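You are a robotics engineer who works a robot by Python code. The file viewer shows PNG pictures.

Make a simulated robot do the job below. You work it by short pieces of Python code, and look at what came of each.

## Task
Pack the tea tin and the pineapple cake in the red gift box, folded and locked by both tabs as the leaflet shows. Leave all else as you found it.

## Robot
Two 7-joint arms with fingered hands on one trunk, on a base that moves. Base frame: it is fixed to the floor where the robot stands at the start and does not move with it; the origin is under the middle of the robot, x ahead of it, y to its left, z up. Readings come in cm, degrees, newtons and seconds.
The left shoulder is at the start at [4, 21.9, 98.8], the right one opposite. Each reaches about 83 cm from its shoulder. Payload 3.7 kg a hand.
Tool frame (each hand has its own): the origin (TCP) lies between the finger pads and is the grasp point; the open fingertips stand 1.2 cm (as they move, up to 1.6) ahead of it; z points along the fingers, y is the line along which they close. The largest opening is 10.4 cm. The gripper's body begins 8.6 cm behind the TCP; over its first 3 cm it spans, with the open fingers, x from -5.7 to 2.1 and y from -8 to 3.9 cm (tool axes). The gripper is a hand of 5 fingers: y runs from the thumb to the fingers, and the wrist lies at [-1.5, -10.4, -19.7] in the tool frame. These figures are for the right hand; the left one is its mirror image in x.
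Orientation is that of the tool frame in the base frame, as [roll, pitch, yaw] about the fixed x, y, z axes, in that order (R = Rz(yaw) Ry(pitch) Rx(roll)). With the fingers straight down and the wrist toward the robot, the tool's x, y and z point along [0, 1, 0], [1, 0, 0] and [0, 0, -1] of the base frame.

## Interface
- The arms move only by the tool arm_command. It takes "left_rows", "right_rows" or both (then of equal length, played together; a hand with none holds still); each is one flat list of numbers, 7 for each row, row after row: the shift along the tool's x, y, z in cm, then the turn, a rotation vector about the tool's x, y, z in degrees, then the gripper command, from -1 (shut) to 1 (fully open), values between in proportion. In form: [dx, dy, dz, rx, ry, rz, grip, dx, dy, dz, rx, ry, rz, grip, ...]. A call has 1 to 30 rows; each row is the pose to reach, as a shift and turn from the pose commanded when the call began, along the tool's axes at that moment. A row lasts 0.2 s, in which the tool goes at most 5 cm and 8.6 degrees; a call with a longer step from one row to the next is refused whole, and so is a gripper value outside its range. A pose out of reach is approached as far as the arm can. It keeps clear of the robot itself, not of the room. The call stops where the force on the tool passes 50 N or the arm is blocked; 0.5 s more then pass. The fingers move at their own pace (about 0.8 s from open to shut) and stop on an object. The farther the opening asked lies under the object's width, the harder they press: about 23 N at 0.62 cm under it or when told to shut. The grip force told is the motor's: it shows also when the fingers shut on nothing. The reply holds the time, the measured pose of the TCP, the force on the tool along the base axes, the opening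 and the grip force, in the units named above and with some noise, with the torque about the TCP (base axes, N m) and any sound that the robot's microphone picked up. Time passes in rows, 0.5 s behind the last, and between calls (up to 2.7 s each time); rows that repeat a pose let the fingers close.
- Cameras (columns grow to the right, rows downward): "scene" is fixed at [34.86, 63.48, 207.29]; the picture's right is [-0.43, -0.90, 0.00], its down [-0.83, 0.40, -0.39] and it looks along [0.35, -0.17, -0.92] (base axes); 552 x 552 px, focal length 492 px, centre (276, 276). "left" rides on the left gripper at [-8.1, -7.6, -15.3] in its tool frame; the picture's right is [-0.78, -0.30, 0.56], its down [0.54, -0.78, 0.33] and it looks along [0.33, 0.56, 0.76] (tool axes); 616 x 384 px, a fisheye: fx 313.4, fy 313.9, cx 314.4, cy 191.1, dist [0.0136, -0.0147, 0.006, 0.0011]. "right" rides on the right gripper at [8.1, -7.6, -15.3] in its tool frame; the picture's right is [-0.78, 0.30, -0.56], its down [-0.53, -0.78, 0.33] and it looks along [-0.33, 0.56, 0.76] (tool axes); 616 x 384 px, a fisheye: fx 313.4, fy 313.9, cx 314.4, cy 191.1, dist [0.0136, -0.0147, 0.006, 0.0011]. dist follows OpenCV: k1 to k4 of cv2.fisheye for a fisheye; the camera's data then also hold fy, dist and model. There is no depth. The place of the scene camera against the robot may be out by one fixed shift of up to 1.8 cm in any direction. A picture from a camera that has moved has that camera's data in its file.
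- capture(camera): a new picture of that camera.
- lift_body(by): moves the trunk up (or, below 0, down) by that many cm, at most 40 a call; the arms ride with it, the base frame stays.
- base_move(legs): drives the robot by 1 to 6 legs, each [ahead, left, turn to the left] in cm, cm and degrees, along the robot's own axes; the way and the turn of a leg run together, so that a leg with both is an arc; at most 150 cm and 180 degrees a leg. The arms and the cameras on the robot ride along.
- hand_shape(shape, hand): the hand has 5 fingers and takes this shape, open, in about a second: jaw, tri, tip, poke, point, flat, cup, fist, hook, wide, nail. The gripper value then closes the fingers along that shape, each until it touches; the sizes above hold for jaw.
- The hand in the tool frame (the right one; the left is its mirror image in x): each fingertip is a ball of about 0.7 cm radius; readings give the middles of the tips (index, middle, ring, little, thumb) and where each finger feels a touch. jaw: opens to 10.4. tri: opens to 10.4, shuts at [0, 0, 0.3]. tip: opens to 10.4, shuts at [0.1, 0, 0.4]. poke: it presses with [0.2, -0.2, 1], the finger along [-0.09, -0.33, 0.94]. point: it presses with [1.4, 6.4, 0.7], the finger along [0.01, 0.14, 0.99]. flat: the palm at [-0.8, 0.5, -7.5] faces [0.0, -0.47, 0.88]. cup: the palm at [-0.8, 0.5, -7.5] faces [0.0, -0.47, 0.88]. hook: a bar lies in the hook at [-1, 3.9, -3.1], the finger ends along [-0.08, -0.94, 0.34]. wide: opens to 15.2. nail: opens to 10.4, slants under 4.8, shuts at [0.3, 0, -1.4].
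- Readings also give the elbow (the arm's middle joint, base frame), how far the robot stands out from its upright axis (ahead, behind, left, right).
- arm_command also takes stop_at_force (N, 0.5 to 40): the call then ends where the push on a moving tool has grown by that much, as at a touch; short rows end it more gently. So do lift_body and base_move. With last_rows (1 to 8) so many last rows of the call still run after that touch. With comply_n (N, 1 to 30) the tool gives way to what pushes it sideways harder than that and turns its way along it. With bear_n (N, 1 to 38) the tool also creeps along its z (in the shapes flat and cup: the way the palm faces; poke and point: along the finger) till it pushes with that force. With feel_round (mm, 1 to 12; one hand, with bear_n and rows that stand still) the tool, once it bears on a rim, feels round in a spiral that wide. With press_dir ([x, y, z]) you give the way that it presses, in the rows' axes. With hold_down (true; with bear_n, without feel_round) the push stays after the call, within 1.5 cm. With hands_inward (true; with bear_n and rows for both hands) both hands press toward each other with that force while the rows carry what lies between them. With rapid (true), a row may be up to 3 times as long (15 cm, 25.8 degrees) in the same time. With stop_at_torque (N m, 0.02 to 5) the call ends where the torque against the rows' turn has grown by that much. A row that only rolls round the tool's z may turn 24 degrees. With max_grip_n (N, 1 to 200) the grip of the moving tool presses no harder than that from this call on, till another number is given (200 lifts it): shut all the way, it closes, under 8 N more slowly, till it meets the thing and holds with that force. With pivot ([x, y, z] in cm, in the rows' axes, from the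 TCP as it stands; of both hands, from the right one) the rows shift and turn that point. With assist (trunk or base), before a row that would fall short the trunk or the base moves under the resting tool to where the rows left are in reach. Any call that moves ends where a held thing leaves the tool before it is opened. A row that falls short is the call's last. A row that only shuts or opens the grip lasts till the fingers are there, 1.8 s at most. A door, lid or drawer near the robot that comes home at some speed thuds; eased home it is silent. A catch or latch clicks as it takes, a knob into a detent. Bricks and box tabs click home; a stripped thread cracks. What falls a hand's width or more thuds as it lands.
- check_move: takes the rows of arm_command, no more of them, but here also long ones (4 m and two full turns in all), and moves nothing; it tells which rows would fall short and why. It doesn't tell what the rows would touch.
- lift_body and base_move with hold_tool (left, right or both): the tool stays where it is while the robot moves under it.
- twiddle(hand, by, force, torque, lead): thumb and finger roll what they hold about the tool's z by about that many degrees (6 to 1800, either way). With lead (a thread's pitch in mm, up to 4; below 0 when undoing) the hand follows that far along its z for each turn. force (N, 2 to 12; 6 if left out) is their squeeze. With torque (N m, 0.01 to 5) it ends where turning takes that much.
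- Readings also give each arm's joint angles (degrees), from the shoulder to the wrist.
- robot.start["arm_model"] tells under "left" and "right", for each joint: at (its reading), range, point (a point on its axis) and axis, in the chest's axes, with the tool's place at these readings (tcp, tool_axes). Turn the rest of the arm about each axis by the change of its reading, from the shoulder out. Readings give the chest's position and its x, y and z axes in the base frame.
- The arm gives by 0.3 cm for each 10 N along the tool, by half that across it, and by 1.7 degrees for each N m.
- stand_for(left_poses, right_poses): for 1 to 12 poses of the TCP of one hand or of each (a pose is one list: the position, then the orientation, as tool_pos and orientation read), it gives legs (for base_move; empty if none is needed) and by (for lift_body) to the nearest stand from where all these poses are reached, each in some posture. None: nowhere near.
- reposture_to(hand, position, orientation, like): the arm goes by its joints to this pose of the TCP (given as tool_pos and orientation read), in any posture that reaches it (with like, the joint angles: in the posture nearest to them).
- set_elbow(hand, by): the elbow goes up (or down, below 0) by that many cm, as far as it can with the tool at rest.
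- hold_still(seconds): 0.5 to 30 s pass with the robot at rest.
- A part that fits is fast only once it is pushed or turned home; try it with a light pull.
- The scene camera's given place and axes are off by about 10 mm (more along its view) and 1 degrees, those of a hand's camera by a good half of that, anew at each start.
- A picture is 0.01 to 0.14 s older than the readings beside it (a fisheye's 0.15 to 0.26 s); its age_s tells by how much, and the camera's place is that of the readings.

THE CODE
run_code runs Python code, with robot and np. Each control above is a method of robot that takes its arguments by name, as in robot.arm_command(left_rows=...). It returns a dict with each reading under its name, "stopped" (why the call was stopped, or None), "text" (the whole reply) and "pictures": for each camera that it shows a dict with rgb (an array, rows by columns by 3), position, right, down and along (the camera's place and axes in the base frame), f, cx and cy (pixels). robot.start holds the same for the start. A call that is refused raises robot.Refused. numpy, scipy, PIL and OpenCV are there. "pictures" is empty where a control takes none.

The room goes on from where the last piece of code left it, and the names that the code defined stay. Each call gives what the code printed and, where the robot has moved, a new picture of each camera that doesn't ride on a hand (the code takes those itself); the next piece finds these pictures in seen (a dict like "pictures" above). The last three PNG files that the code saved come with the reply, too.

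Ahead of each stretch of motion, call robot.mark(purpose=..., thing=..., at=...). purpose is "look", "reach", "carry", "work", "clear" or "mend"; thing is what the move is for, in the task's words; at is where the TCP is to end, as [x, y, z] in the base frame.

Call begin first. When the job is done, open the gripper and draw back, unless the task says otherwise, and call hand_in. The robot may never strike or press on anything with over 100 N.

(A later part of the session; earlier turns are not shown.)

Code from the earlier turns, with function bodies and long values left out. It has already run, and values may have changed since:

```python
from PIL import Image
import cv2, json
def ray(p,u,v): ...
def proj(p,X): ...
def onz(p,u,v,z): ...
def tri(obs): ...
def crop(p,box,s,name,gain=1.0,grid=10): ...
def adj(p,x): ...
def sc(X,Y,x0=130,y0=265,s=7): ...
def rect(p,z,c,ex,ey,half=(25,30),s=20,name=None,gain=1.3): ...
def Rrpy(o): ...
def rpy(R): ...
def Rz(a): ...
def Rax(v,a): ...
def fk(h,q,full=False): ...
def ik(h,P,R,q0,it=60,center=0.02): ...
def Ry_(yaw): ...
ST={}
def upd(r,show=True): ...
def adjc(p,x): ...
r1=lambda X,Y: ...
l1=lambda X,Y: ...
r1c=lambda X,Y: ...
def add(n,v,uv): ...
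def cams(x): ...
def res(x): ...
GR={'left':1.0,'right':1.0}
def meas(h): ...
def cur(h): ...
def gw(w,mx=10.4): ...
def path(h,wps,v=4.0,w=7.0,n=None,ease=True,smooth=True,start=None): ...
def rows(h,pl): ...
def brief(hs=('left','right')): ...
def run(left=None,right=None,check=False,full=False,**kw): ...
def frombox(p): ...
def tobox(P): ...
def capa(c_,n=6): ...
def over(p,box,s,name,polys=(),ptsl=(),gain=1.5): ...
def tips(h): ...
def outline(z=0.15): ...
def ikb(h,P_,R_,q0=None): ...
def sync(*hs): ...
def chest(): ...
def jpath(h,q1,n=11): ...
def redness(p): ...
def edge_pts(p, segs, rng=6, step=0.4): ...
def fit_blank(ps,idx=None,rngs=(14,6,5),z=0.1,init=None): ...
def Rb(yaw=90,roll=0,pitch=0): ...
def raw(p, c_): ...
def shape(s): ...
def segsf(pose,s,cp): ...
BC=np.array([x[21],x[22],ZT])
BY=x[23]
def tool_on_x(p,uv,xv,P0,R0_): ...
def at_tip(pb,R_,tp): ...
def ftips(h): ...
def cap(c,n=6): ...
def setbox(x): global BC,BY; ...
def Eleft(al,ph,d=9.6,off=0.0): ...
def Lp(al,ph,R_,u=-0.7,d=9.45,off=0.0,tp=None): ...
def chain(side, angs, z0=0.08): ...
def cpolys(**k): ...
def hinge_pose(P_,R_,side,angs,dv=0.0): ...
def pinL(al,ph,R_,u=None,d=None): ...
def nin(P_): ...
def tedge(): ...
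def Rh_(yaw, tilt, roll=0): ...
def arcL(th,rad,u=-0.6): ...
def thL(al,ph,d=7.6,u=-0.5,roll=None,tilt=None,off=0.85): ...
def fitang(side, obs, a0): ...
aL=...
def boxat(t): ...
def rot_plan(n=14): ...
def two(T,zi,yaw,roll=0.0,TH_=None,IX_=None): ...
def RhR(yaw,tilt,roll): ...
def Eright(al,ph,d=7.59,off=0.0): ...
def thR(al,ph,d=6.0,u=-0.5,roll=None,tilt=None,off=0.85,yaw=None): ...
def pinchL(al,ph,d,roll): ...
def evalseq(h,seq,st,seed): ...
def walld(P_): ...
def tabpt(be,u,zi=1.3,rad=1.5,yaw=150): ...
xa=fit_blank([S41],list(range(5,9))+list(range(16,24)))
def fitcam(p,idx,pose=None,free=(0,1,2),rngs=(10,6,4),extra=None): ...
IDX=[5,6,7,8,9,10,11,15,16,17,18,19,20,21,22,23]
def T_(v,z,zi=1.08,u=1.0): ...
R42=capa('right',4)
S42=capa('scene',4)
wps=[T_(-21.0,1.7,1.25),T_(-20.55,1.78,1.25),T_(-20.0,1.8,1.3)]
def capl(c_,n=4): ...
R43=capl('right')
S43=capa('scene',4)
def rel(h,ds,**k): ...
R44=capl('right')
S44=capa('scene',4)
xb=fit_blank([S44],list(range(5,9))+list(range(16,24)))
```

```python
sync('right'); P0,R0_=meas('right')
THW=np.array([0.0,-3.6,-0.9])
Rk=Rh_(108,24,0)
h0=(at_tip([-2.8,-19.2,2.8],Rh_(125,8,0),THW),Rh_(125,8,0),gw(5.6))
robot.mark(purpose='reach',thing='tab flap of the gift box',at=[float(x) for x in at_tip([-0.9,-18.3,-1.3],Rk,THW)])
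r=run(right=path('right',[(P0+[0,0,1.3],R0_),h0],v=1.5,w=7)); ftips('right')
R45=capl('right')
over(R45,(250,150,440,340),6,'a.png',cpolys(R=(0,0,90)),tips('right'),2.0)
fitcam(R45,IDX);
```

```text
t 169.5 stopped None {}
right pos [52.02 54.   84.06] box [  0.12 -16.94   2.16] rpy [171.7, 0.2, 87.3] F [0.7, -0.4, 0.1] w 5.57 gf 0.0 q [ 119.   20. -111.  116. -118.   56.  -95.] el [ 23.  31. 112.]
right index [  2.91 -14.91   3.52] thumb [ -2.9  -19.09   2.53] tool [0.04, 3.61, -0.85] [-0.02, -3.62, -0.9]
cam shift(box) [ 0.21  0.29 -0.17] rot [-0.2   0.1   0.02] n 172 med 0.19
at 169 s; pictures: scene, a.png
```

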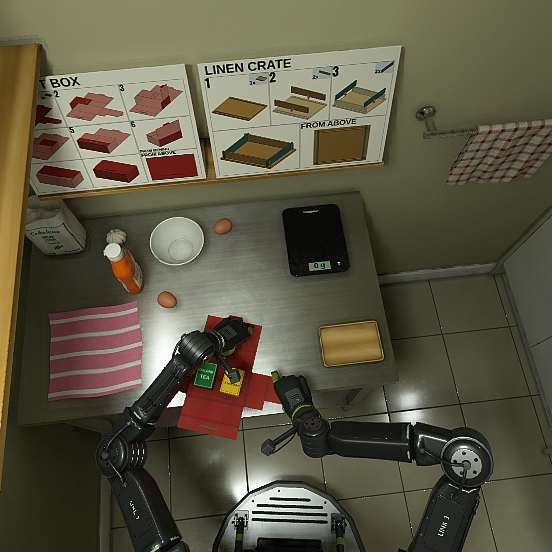

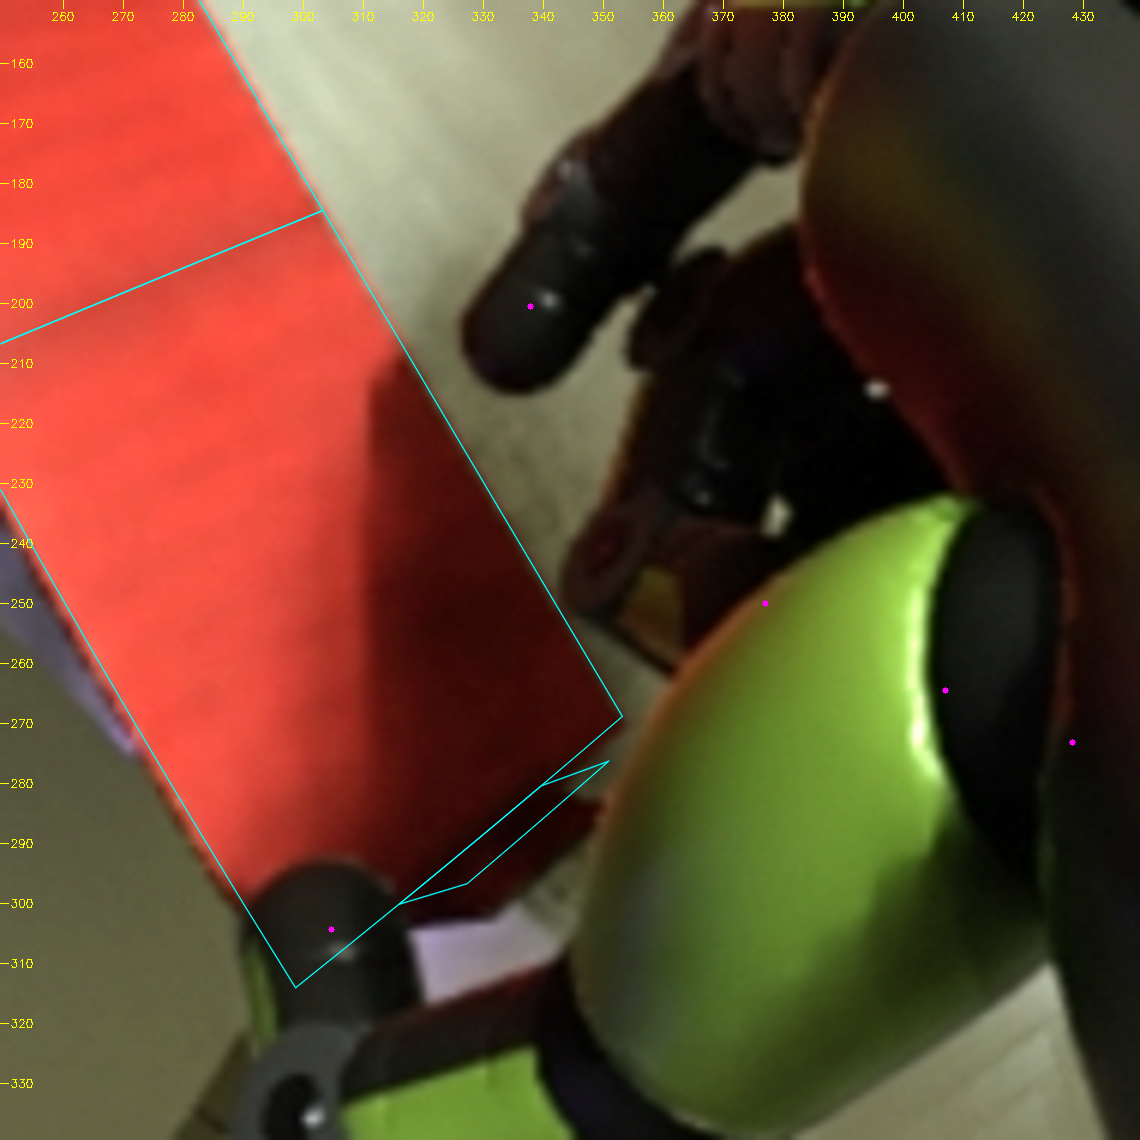

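```python
q45=fitcam(R45,IDX)
crop(q45,(300,255,365,320),16,'a.png',3.5,5)
im=np.array(Image.open('a.png'))
for an,col in ((50,(0,255,0)),(65,(255,255,0)),(80,(0,255,255))):
    a=np.radians(an); poly=[frombox(p) for p in [(-0.38,-19.92,0.08),(-0.02,-19.92-1.21*np.cos(a),0.08+1.21*np.sin(a)),(2.44,-19.92-1.21*np.cos(a),0.08+1.21*np.sin(a)),(2.75,-19.92,0.08),(4.45,-19.92,0.08)]]
    uv=((proj(q45,poly)-[300,255]+0.5)*16).astype(np.int32); cv2.polylines(im,[uv],False,col,1)
Image.fromarray(im).save('a.png')
L45=capa('left',4); over(L45,(300,0,616,300),4,'b.png',cpolys(R=(0,0,70)),[],1.6)
```

```text
cam shift(box) [ 0.21  0.29 -0.17] rot [-0.2   0.1   0.02] n 172 med 0.19
at 169 s; pictures: a.png, b.png
```

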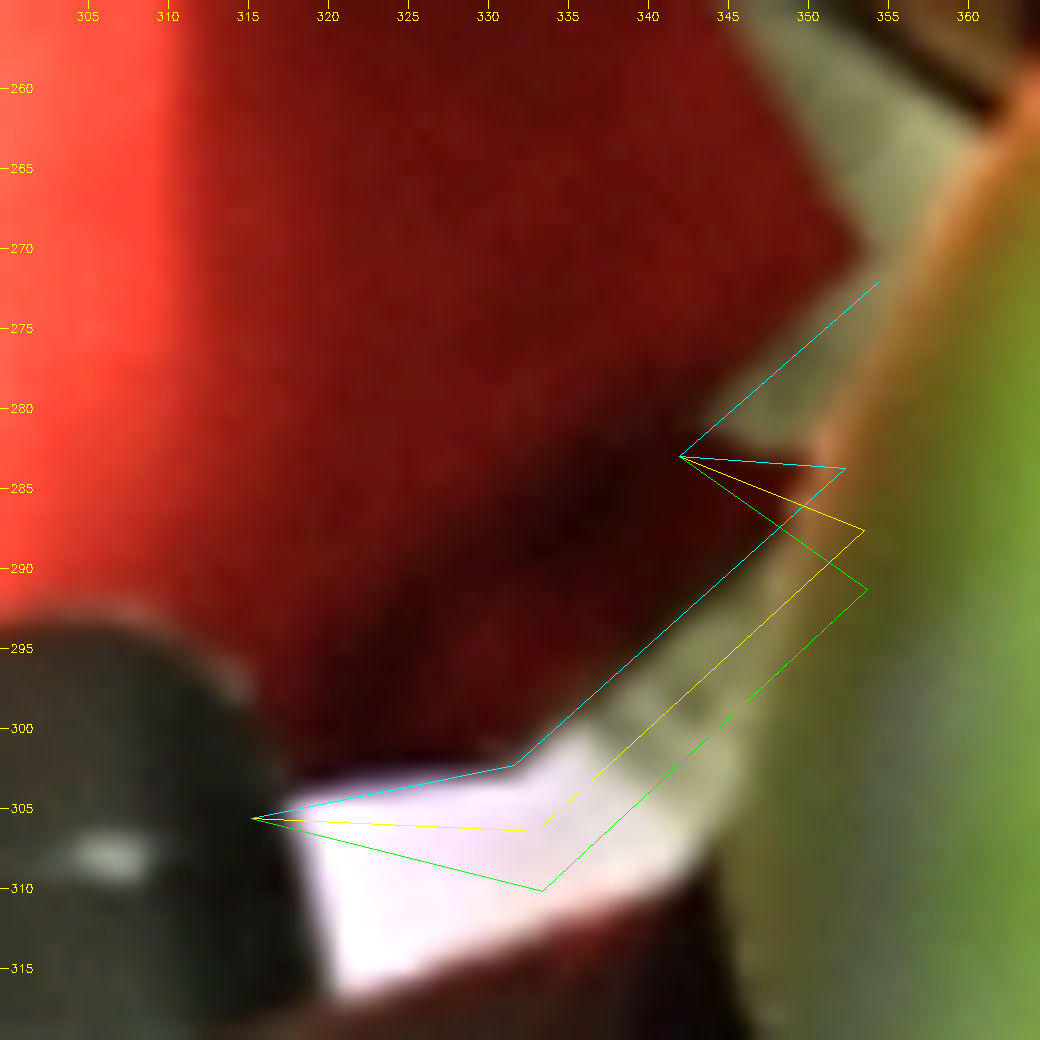

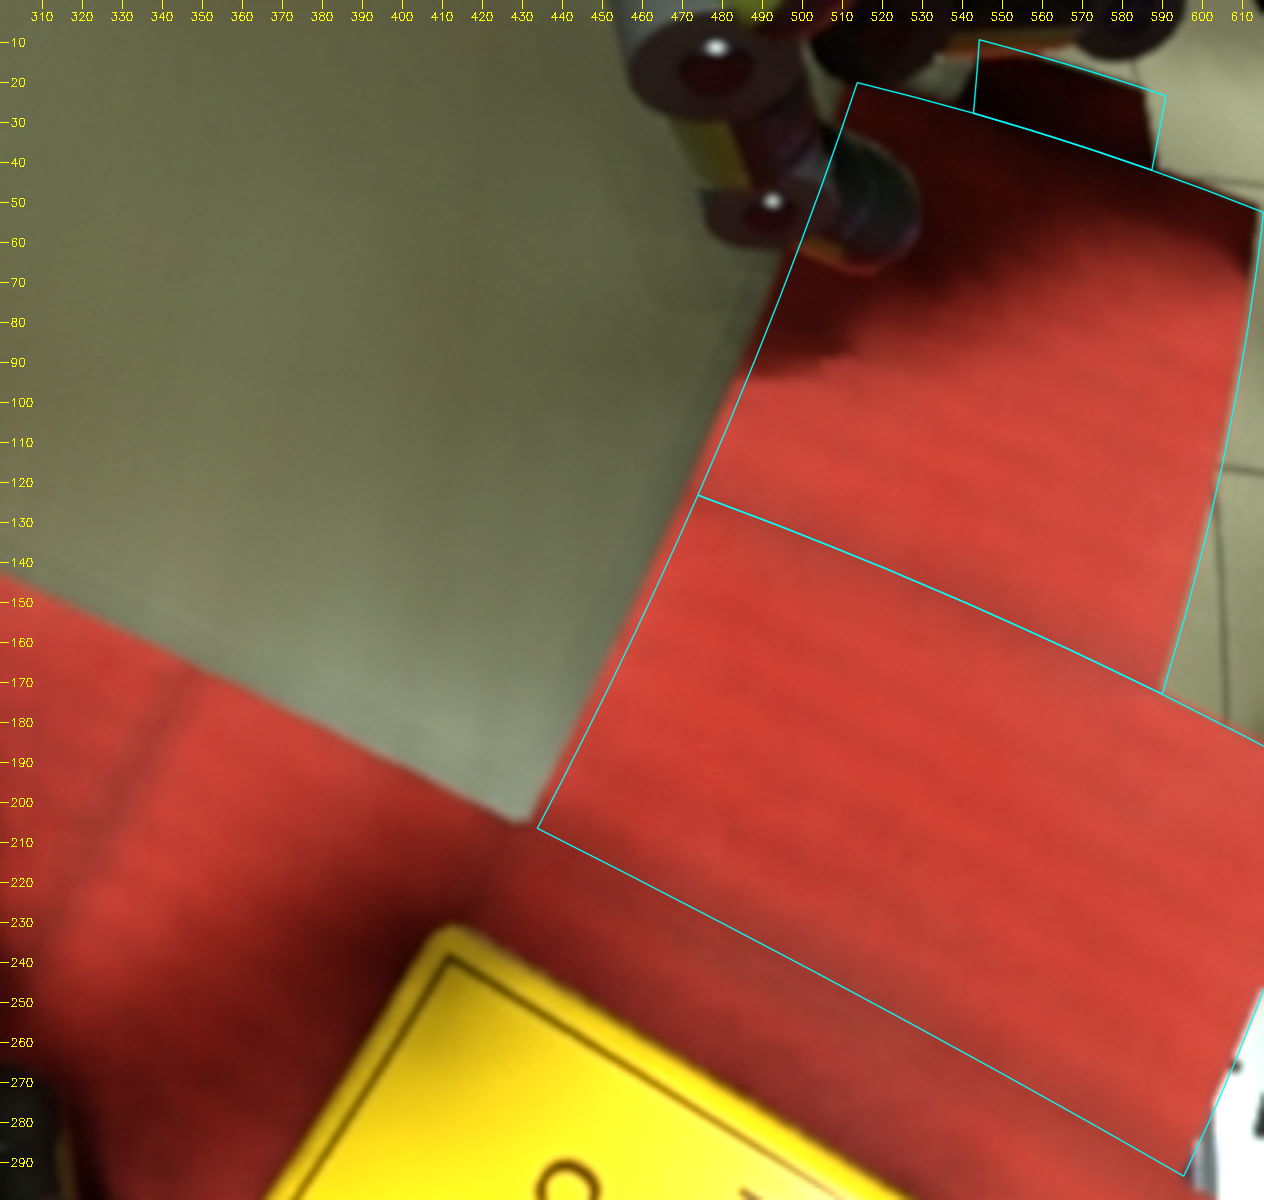

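```python
setbox(np.array([BC[0],BC[1],BY])-np.r_[(Rz(BY)@np.array([0.08,0.12,0]))[:2],0])
sync('right'); THW=np.array([-0.02,-3.62,-0.9])
Rk=Rh_(103,24,0)
h1=(at_tip([-3.7,-19.0,0.8],Rh_(112,15,0),THW),Rh_(112,15,0)); h2=(at_tip([-3.6,-18.8,-1.35],Rk,THW),Rk); h3=(at_tip([-0.75,-18.3,-1.35],Rk,THW),Rk)
for w_ in (h1,h2,h3): print(tobox(w_[0]+w_[1]@np.array([0.04,3.61,-0.85])),nin(w_[0]+w_[1]@THW))
def arcR(th,rad,u=-0.5):
    R_=Rh_(103-min(th,100)*0.08,24-min(th,100)*0.06,th*0.2)
    return (at_tip([u,-7.56-rad*np.cos(np.radians(th)),rad*np.sin(np.radians(th))],R_,THW),R_)
pl1=path('right',[h1,h2,(at_tip([-3.0,-18.7,-1.35],Rk,THW),Rk),h3],v=1.0,w=6)
pl2=path('right',[(at_tip([-0.7,-18.2,1.0],Rk,THW),Rk),arcR(18,10.6),arcR(35,10.5)],v=1.2,start=h3)
r=run(right=pl1+pl2,check=True)
if 'every row' in r['text']:
    r=run(right=pl1,stop_at_force=3); ftips('right')
    if r['stopped'] is None:
        sync('right'); robot.mark(purpose='work',thing='tab flap of the gift box',at=[float(x) for x in pl2[-1][0]])
        r=run(right=pl2,stop_at_force=4); ftips('right')
    R46=capl('right')
    over(R46,(0,0,616,384),2,'a.png',cpolys(R=(37,5,80),L=aL),tips('right'),1.6)
```

```text
[  2.76 -16.32   2.62] -4.9013373868747125
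[  2.84 -17.25   1.55] -4.743869965333099
[  5.69 -16.75   1.55] -1.8802906135634057
CHECK 17 every row is in reach
right fingertips at the last pose, as now bent (base frame): [[57.6, 51.4, 90.6], [52.5, 52.8, 92.5], [51.2, 51.6, 92.9], [50.4, 50.7, 93.3], [51.9, 54.8, 87.9]]
t 172.3 stopped None {}
right pos [53.73 51.81 81.42] box [  2.89 -17.49  -0.48] rpy [156.4, -0.1, 65.4] F [0.1, 0.1, -0.8] w 5.57 gf 0.1 q [ 114.   10. -117.  119. -139.   81.  -60.] el [ 27.  34. 109.]
right index [  5.77 -16.78   1.75] thumb [ -0.68 -18.36  -1.1 ] tool [0.04, 3.61, -0.85] [-0.02, -3.62, -0.9]
t 176.6 stopped None {}
right pos [55.02 53.12 88.31] box [  3.11 -15.67   6.41] rpy [156.7, -6.9, 62.2] F [-0.8, 0.9, -0.4] w 5.57 gf 0.0 q [ 119.   12. -108.  116. -130.   80.  -62.] el [ 25.  34. 112.]
    right_touch [None, None, None, None, [0.56, -3.3, -1.38]]
right index [  6.08 -15.37   8.61] thumb [ -0.4  -16.12   5.83] tool [0.04, 3.61, -0.85] [0.1, -3.48, -0.85]
  touch [None, None, None, None, array([ -0.51, -15.74,   6.44])]
at 177 s; pictures: scene, a.png
```

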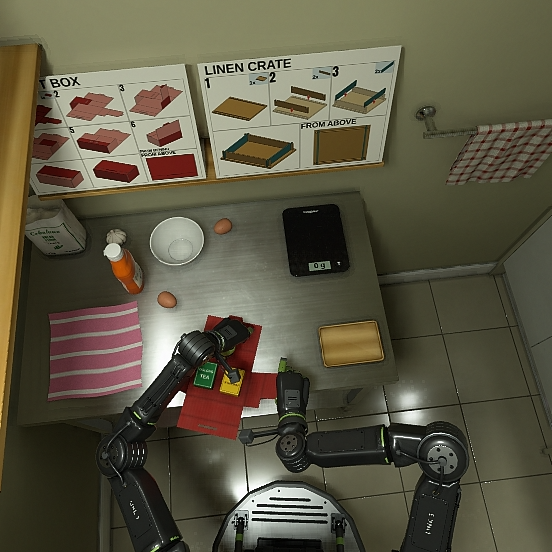

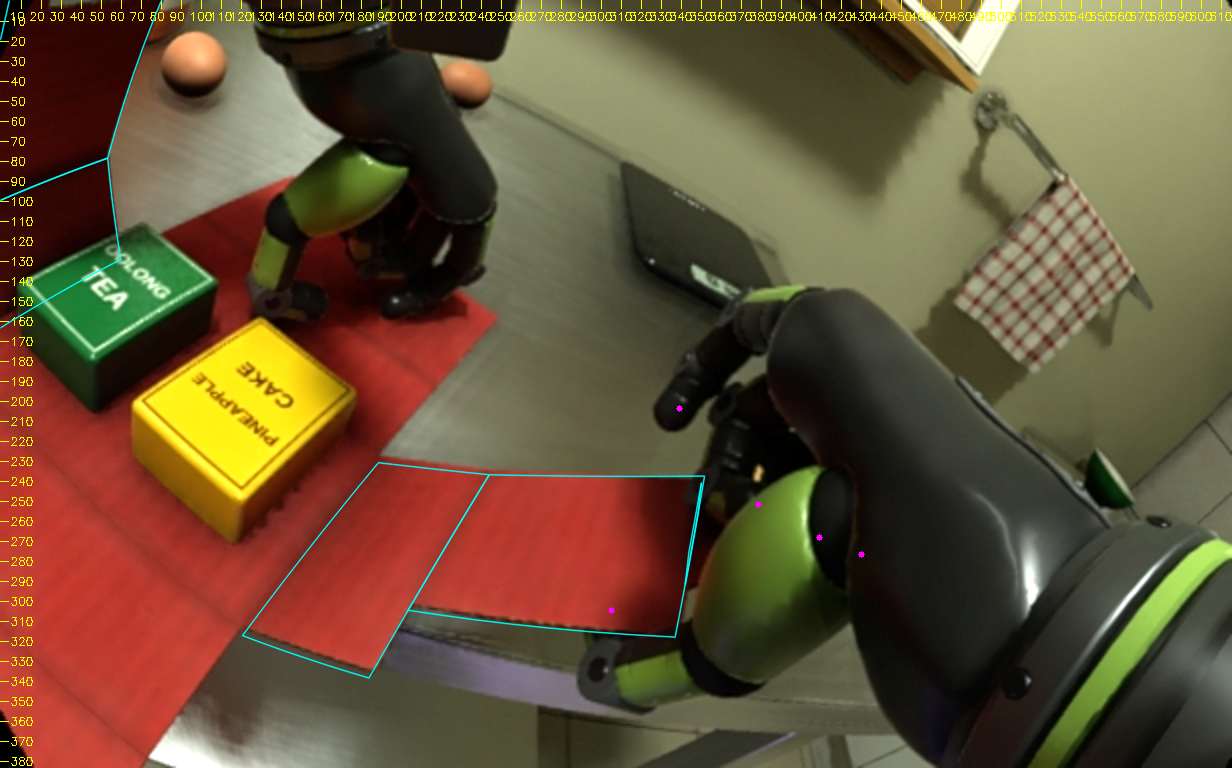

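```python
sync('left'); P0,R0_=meas('left')
Pp_,Rp_=pinchL(aL[0],aL[1],4.5,-60); Ppre=Pp_-Rp_[:,2]*5.0
wps=[(P0+[0,0,3],R0_),(frombox([10.5,1,11]),Rh_(66,0,-10),gw(6)),(frombox([7,10,16]),Rh_(80,0,-35),gw(9)),(frombox([2,13.5,14]),Rh_(88,0,-54),1.0),(Ppre,Rp_,1.0)]
pl=path('left',wps,v=3.5,w=7.5)
r=run(left=pl,check=True); print(ikb('left',Ppre,Rp_))
if 'every row' in r['text']:
    robot.mark(purpose='reach',thing='slotted side flap of the gift box',at=[float(x) for x in Pp_])
    r=run(left=pl)
    r=upd(robot.hand_shape(shape='tip',hand='left'),False); GR['left']=1.0; sync('left'); ftips('left'); print(ST['left_fingertips'])
    L47=capl('left'); R47=capl('right'); S47=capa('scene',4)
    xb=fit_blank([S47],[5,6,7]+list(range(17,24)))
    over(L47,(0,0,616,384),2,'a.png',cpolys(R=(37,5,80),L=aL)+[outline()],tips('left'),1.6)
    over(R47,(0,0,616,384),2,'b.png',cpolys(R=(37,5,80),L=aL),tips('left'),1.6)
```

```text
CHECK 12 every row is in reach
left fingertips at the last pose, as now bent (base frame): [[73.5, 76.3, 93.7], [73.6, 80.7, 94.4], [74.2, 82.0, 93.4], [74.9, 83.0, 92.7], [70.0, 79.1, 93.8]]
(array([ 51.,  58., -16.,  76., 113., -81.,  19.]), np.float64(0.0), 34, array([ 49., 106.,  88.]))
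t 179.4 stopped None {}
left pos [71.2  76.65 92.87] box [ 1.42 12.84 10.97] rpy [-179.0, 60.0, 53.2] F [0.7, 0.0, 0.7] w 9.8 gf 0.0 q [ 57.  64. -31.  76. 122. -74.  17.] el [ 49. 108.  91.]
left index [ 7.24 12.68 10.81] thumb [-4.46 12.64 10.93] tool [0.0, 5.81, 0.25] [-0.02, -5.9, 0.23]
[[0.0, 5.81, 0.25], [0.89, -0.43, -4.78], [2.54, -0.68, -5.47], [3.7, -0.8, -6.17], [-0.02, -5.9, 0.23]]
fit [ 62.3   67.37 -37.49] n [170] med 0.13
at 180 s; pictures: scene, a.png, b.png
```

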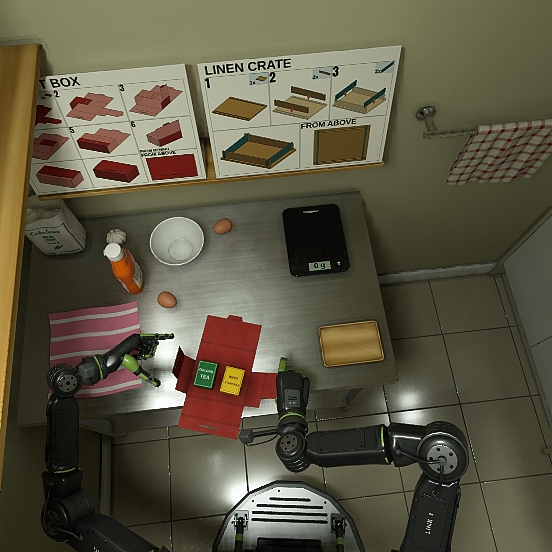

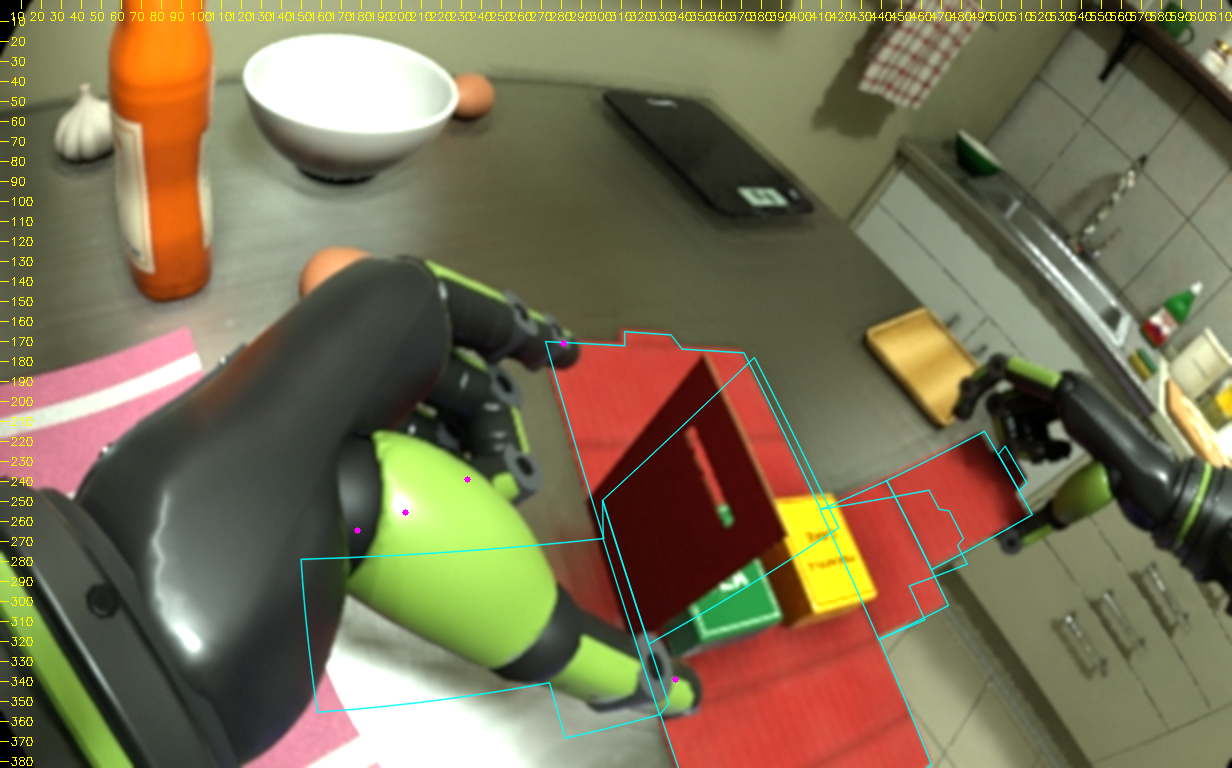

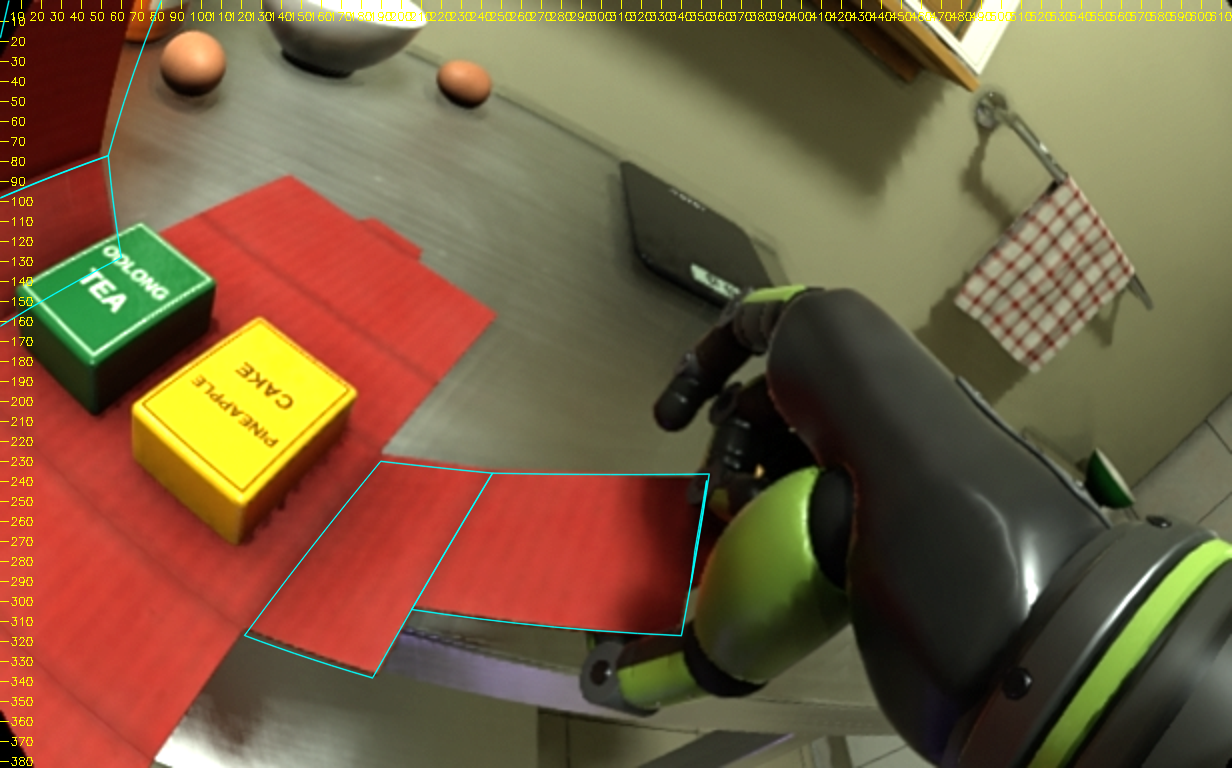

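```python
FB=[5,6,7]+list(range(17,24))
xa=fit_blank([S47],FB); xb=fit_blank([L47],FB); xc=fit_blank([R47],FB); setbox((xa+xb+xc)/3)
crop(L47,(280,160,420,340),7,'a.png',2.2)
aL=fitang('L',[(L47,1,2,sc(707,357,0,0,2)),(L47,1,1,sc(787,538,0,0,2)),(L47,0,2,sc(590,503,0,0,2)),(R47,0,2,sc(100,160,0,0,2))],(62,28))
over(L47,(280,160,420,340),7,'a.png',cpolys(L=aL),tips('left'),2.2)
```

```text
fit [ 62.3   67.37 -37.49] n [170] med 0.13
fit [ 62.44  67.31 -37.41] n [108] med 0.41
fit [ 62.49  67.34 -37.11] n [104] med 0.21
L angles [59.9  33.21] res [-1.  -1.6  0.8 -1.8 -2.4 -0.7  0.6 -3.3]
at 180 s; pictures: a.png
```

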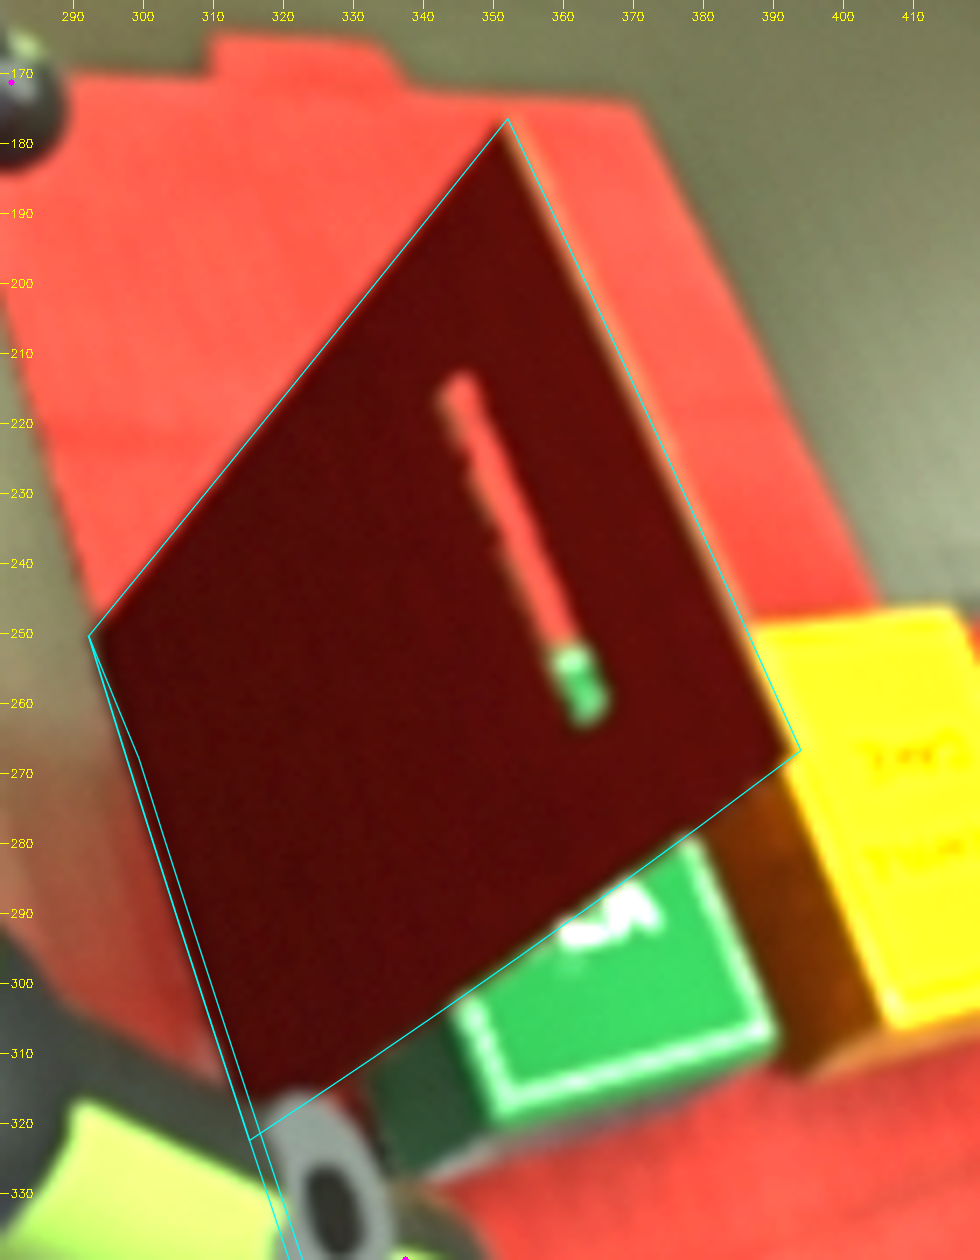

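```python
sync('left'); PINT=np.array([0.0,0.0,0.2])
def pinL2(al,ph,roll,d=4.5,u=1.24):
    e=Eleft(al,ph,d); R_=Rh_(90,0,roll); return (frombox([u,e[0],e[1]])-R_@PINT,R_)
g=pinL2(aL[0],aL[1],-62)
r=run(left=path('left',[(g[0],g[1],gw(8.0))],v=1.3)+[(g[0],g[1],gw(8.0))]); ftips('left')
sync('left'); P0,R0_=meas('left')
ctr=tobox(tips('left')[[0,4]].mean(0)); err=np.r_[1.24,Eleft(aL[0],aL[1],4.5)]-tobox(P0+R0_@PINT); print(ctr,err)
P1=P0+Rz(BY)@err*(np.linalg.norm(err)>0.15)
r=run(left=[(P1,R0_,gw(7.2)),(P1,R0_,gw(5.0))]+[(P1,R0_,gw(5.0))]*3,max_grip_n=3); ftips('left')
L48=capl('left'); over(L48,(220,120,460,380),5,'a.png',cpolys(L=aL),tips('left'),2.4)
```

```text
t 182.5 stopped None {}
left pos [69.33 74.26 90.52] box [1.31 9.7  8.62] rpy [-179.3, 61.7, 53.4] F [1.1, 0.2, 0.1] w 8.03 gf 0.1 q [ 49.  65. -30.  84. 124. -66.  18.] el [ 48. 109.  89.]
left index [6.09 9.29 8.4 ] thumb [-3.36  9.43  8.5 ] tool [-0.03, 4.78, 0.46] [0.01, -4.67, 0.3]
[1.36 9.36 8.45] [-0.07  0.08  0.01]
t 184.5 stopped None {}
left pos [69.32 74.26 90.56] box [1.3  9.69 8.66] rpy [-179.3, 61.7, 53.3] F [-0.5, -0.4, 1.5] w 6.09 gf 3.4 q [ 50.  65. -30.  84. 124. -66.  18.] el [ 48. 109.  89.]
    left_mean force [0.06, 0.04, -0.01]
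    left_touch [[0.12, 3.28, -0.02], None, None, None, [0.11, -3.25, 0.01]]
left index [4.96 9.39 8.36] thumb [-2.6   9.47  8.57] tool [0.1, 3.66, 0.4] [-0.01, -3.9, 0.25]
  touch [array([4.58, 9.77, 8.55]), None, None, None, array([-1.95,  9.73,  8.58])]
at 185 s; pictures: scene, a.png
```

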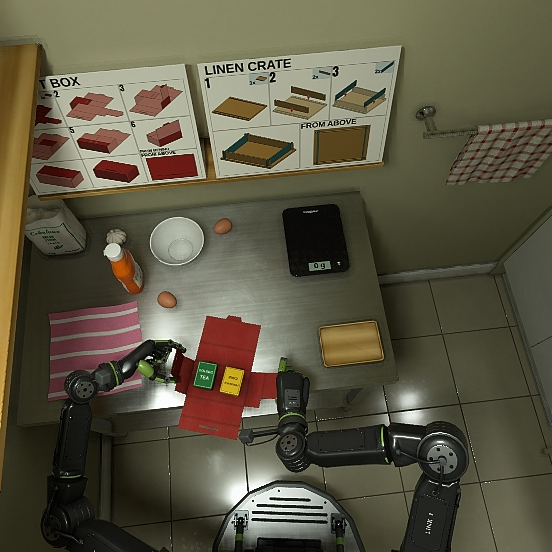

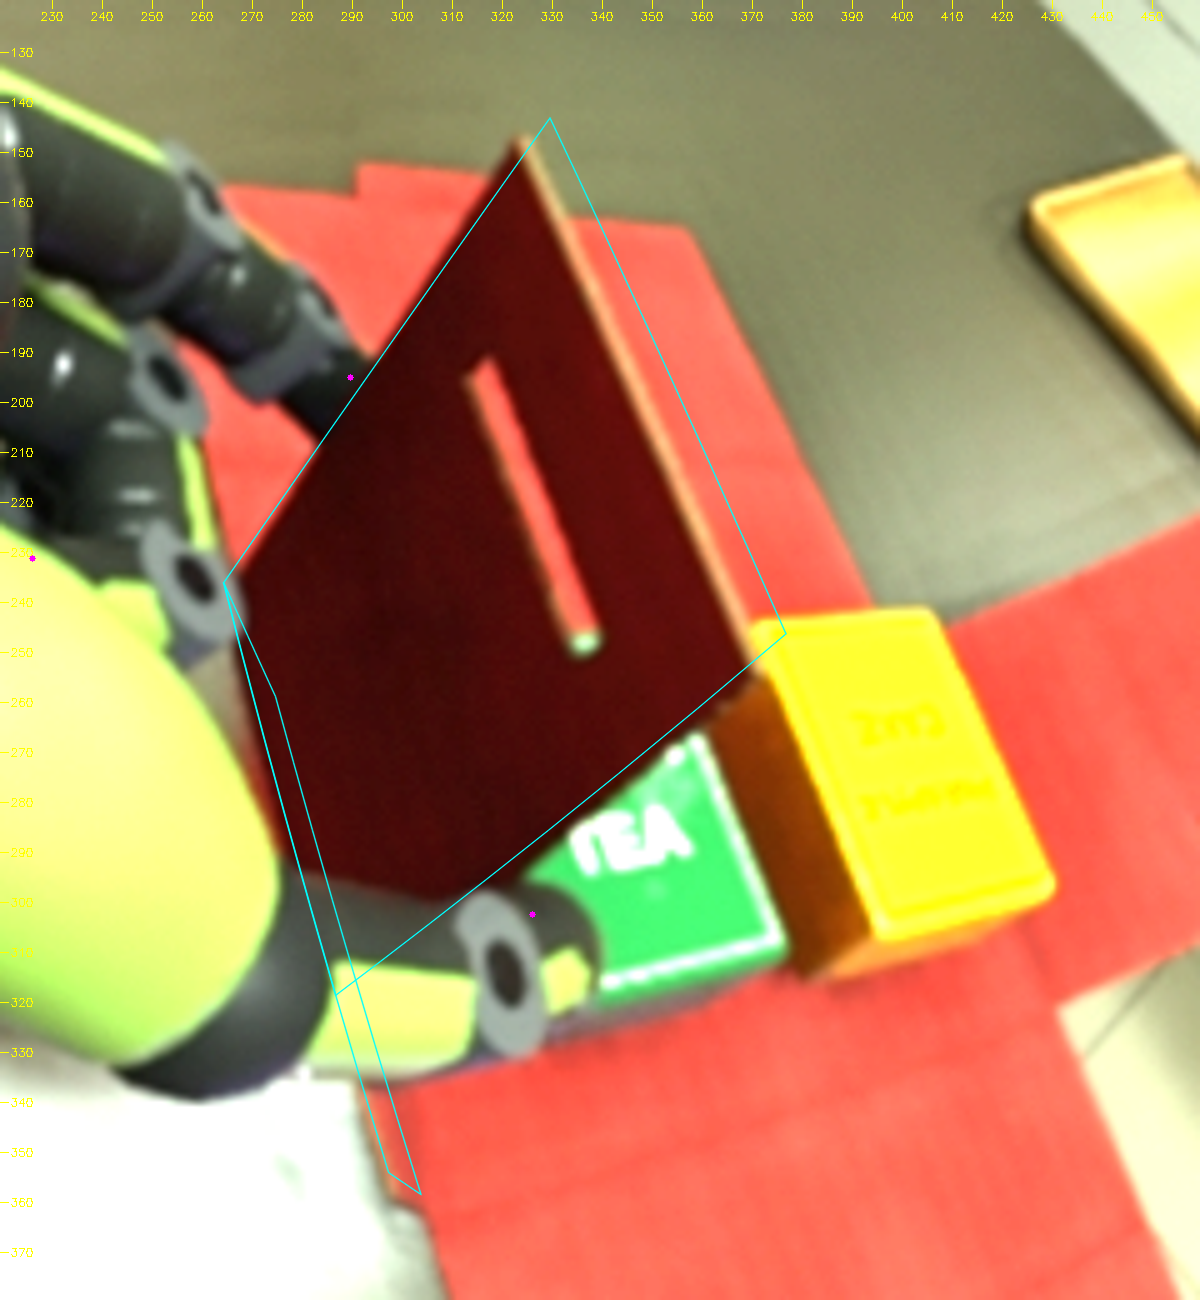

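```python
sync('left'); PINT=np.array([0.11,0.0,0.0]); DL=4.53
wps=[pinL2(a,p,ro,DL,1.3) for a,p,ro in [(68,40,-56),(77,53,-47),(85,68,-38),(90,84,-29)]]
pl=path('left',wps,v=1.0,w=5)
robot.mark(purpose='work',thing='slotted side flap of the gift box',at=[float(x) for x in wps[-1][0]])
r=run(left=pl,stop_at_force=4); ftips('left')
L49=capl('left'); R49=capl('right'); S49=capa('scene',4)
xa=fit_blank([S49],FB); xb=fit_blank([L49],FB); xc=fit_blank([R49],FB)
over(L49,(160,100,520,384),3,'a.png',cpolys(L=(90,84)),tips('left'),2.0)
over(R49,(0,0,400,384),3,'b.png',cpolys(R=(37,5,80),L=(90,84)),tips('left'),1.6)
```

```text
t 188.3 stopped None {}
left pos [65.04 69.08 87.19] box [1.04 2.98 5.29] rpy [179.3, 29.5, 52.3] F [-1.0, -0.2, 0.8] w 5.93 gf 3.3 q [ 64.  63. -44. 106.  88. -68.  37.] el [ 50. 107.  92.]
    left_touch [[-0.22, 3.2, -0.21], None, None, None, [0.03, -3.3, -0.31]]
left index [4.54 2.65 5.09] thumb [-2.82  2.81  4.99] tool [-0.16, 3.5, 0.37] [-0.02, -3.86, 0.31]
  touch [array([4.23, 2.89, 5.62]), None, None, None, array([-2.27,  3.16,  5.51])]
fit [ 62.16  67.64 -36.47] n [164] med 0.14
fit [ 62.01  67.75 -36.47] n [79] med 0.19
fit [ 62.36  67.6  -36.1 ] n [87] med 0.13
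at 188 s; pictures: scene, a.png, b.png
```

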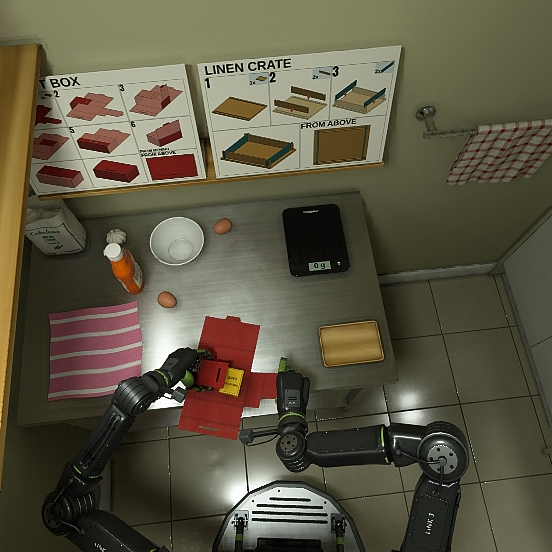

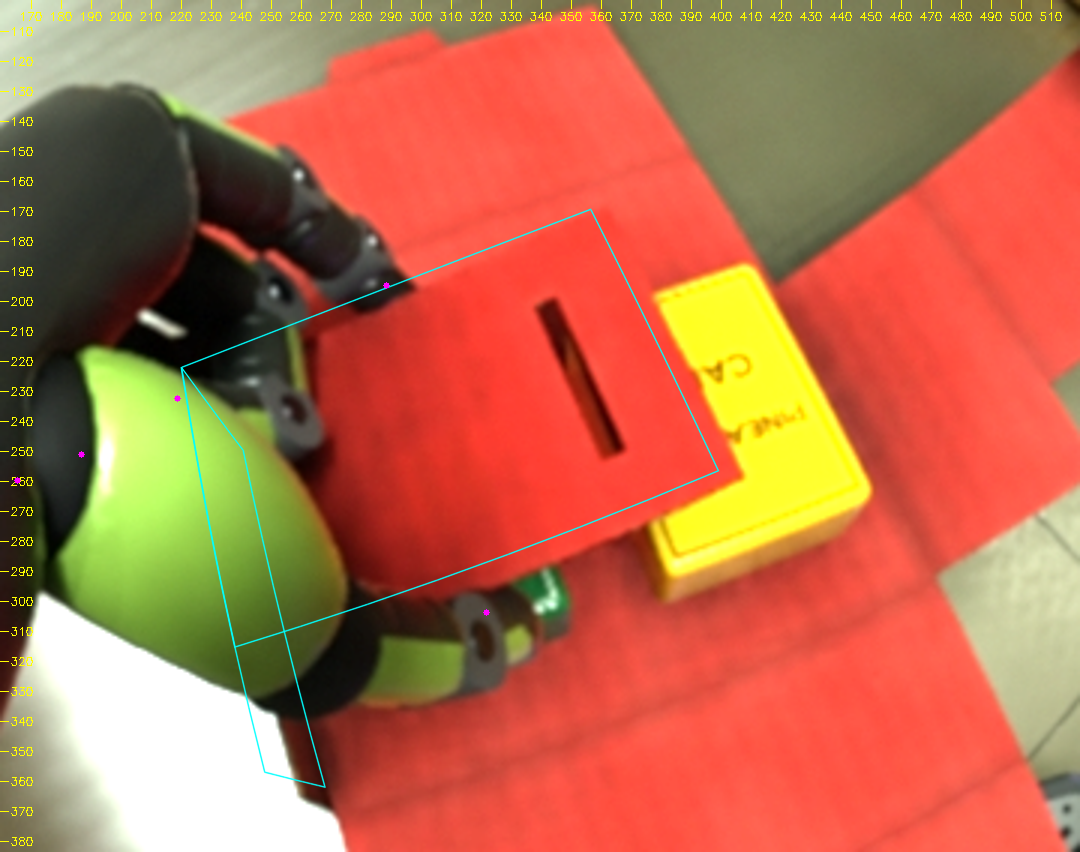

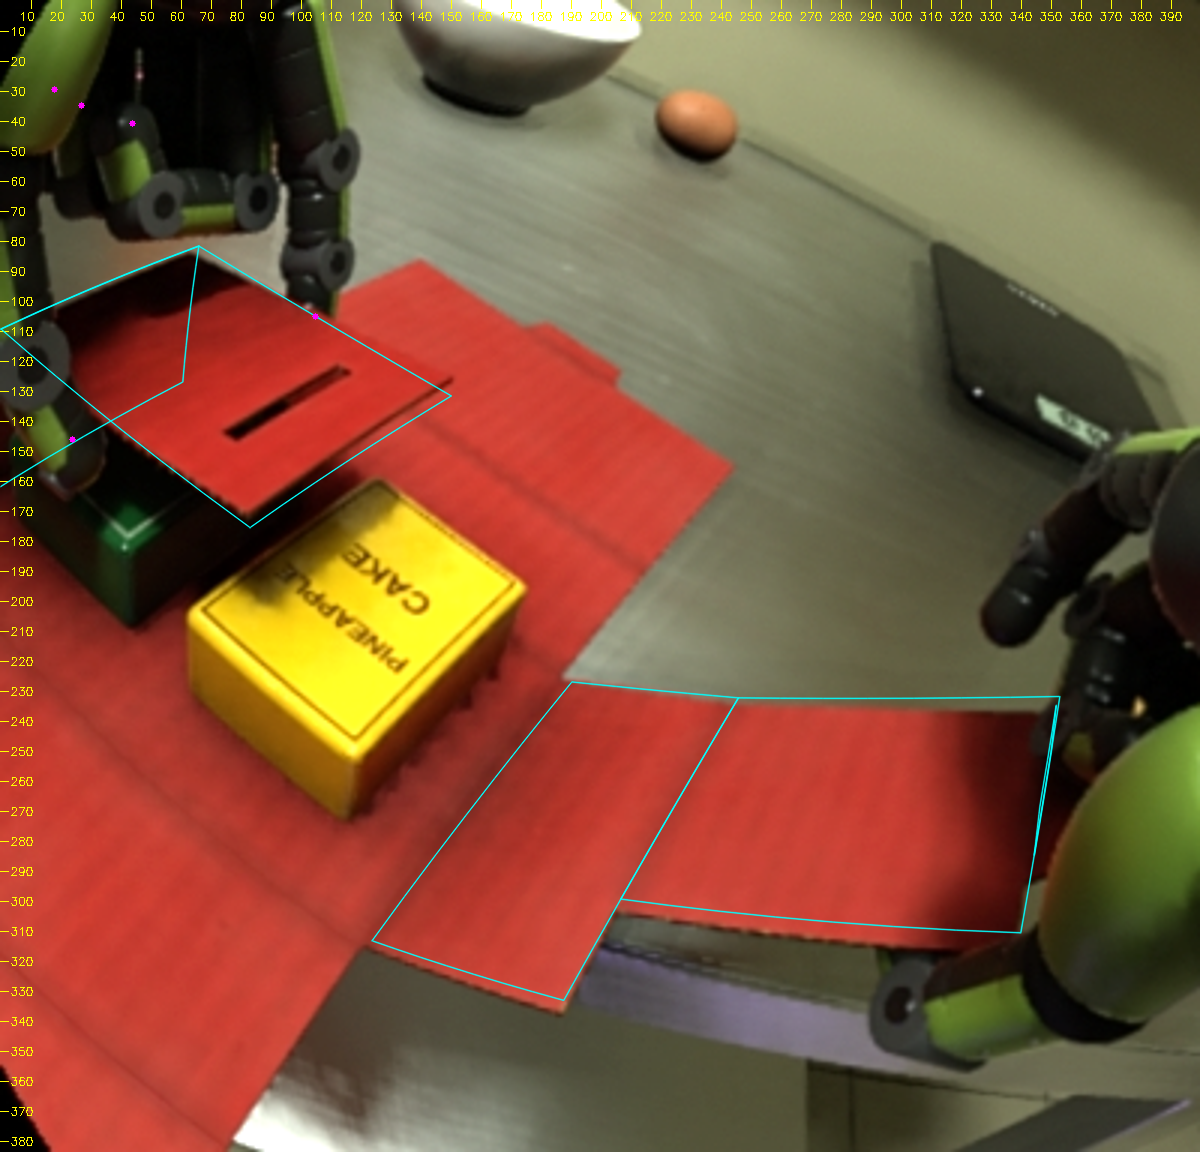

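```python
setbox((xa+xb+xc)/3); sync('right')
wps=[arcR(52,10.4),arcR(70,10.3),thR(85,8,5.6,yaw=96,tilt=18,roll=22),thR(100,14,5.5,yaw=95,tilt=16,roll=32),thR(108,26,5.3,yaw=94,tilt=14,roll=40),thR(110,40,5.2,yaw=94,tilt=12,roll=44)]
pl=path('right',wps,v=1.5,w=6)
def pinR2(al,ph,roll,d=4.5,u=1.24):
    e=Eright(al,ph,d); R_=Rh_(90,0,roll); return (frombox([u,e[0],e[1]])-R_@PINR,R_)
PINR=np.array([0,0,0.2])
gR=pinR2(60,18,68); Ppre=gR[0]-gR[1][:,2]*4.5
back=[thR(100,25,5.4,yaw=94,tilt=12,roll=48),thR(78,20,5.4,yaw=93,tilt=10,roll=55),(at_tip([-0.8,-12.8,9.8],Rh_(92,5,62),THW),Rh_(92,5,62)),(Ppre,gR[1])]
pl2=path('right',back,v=2.5,w=7,start=pl[-1][:2])
print(len(pl),len(pl2),tobox(pl[-1][0]+pl[-1][1]@np.array([8.1,-7.6,-15.3])),tobox(L49['position']))
r=run(right=pl+pl2,check=True)
if 'every row' in r['text']:
    robot.mark(purpose='work',thing='tab flap of the gift box',at=[float(x) for x in pl[-1][0]])
    r=run(right=pl,stop_at_force=4); ftips('right'); ftips('left')
    L50=capl('left'); R50=capl('right')
    over(L50,(160,100,520,384),3,'a.png',cpolys(L=(90,81),R=(112,36,80)),tips('right'),2.0)
    over(R50,(100,60,460,384),3,'b.png',cpolys(R=(112,36,80),L=(90,81)),tips('right'),1.6)
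```

```text
13 7 [-7.94 -5.58 22.75] [-6.61  2.75 21.7 ]
CHECK 20 every row is in reach
right fingertips at the last pose, as now bent (base frame): [[56.6, 51.9, 92.7], [51.2, 51.0, 93.3], [50.0, 50.2, 92.1], [49.4, 49.4, 91.3], [50.8, 56.1, 92.7]]
t 195.5 stopped None {}
right pos [63.82 64.39 90.  ] box [ 3.26 -1.66  8.1 ] rpy [164.0, -43.9, 59.4] F [-0.1, -1.0, -0.3] w 5.56 gf 0.0 q [ 105.    5.  -99.  100. -143.   66.  -40.] el [ 30.  36. 105.]
    right_touch [None, None, None, None, [-0.28, -3.22, -0.06]]
right index [ 6.61 -2.56  9.43] thumb [-0.28 -1.99  8.04] tool [0.04, 3.61, -0.85] [-0.02, -3.44, -0.92]
  touch [None, None, None, None, array([ 0.13, -1.6 ,  7.31])]
left index [5.02 2.6  4.93] thumb [-2.2   2.78  4.95] tool [0.0, 3.55, 0.39] [0.01, -3.67, 0.29]
  touch [array([4.66, 2.95, 5.58]), None, None, None, array([-1.83,  3.11,  5.58])]
at 196 s; pictures: scene, a.png, b.png
```

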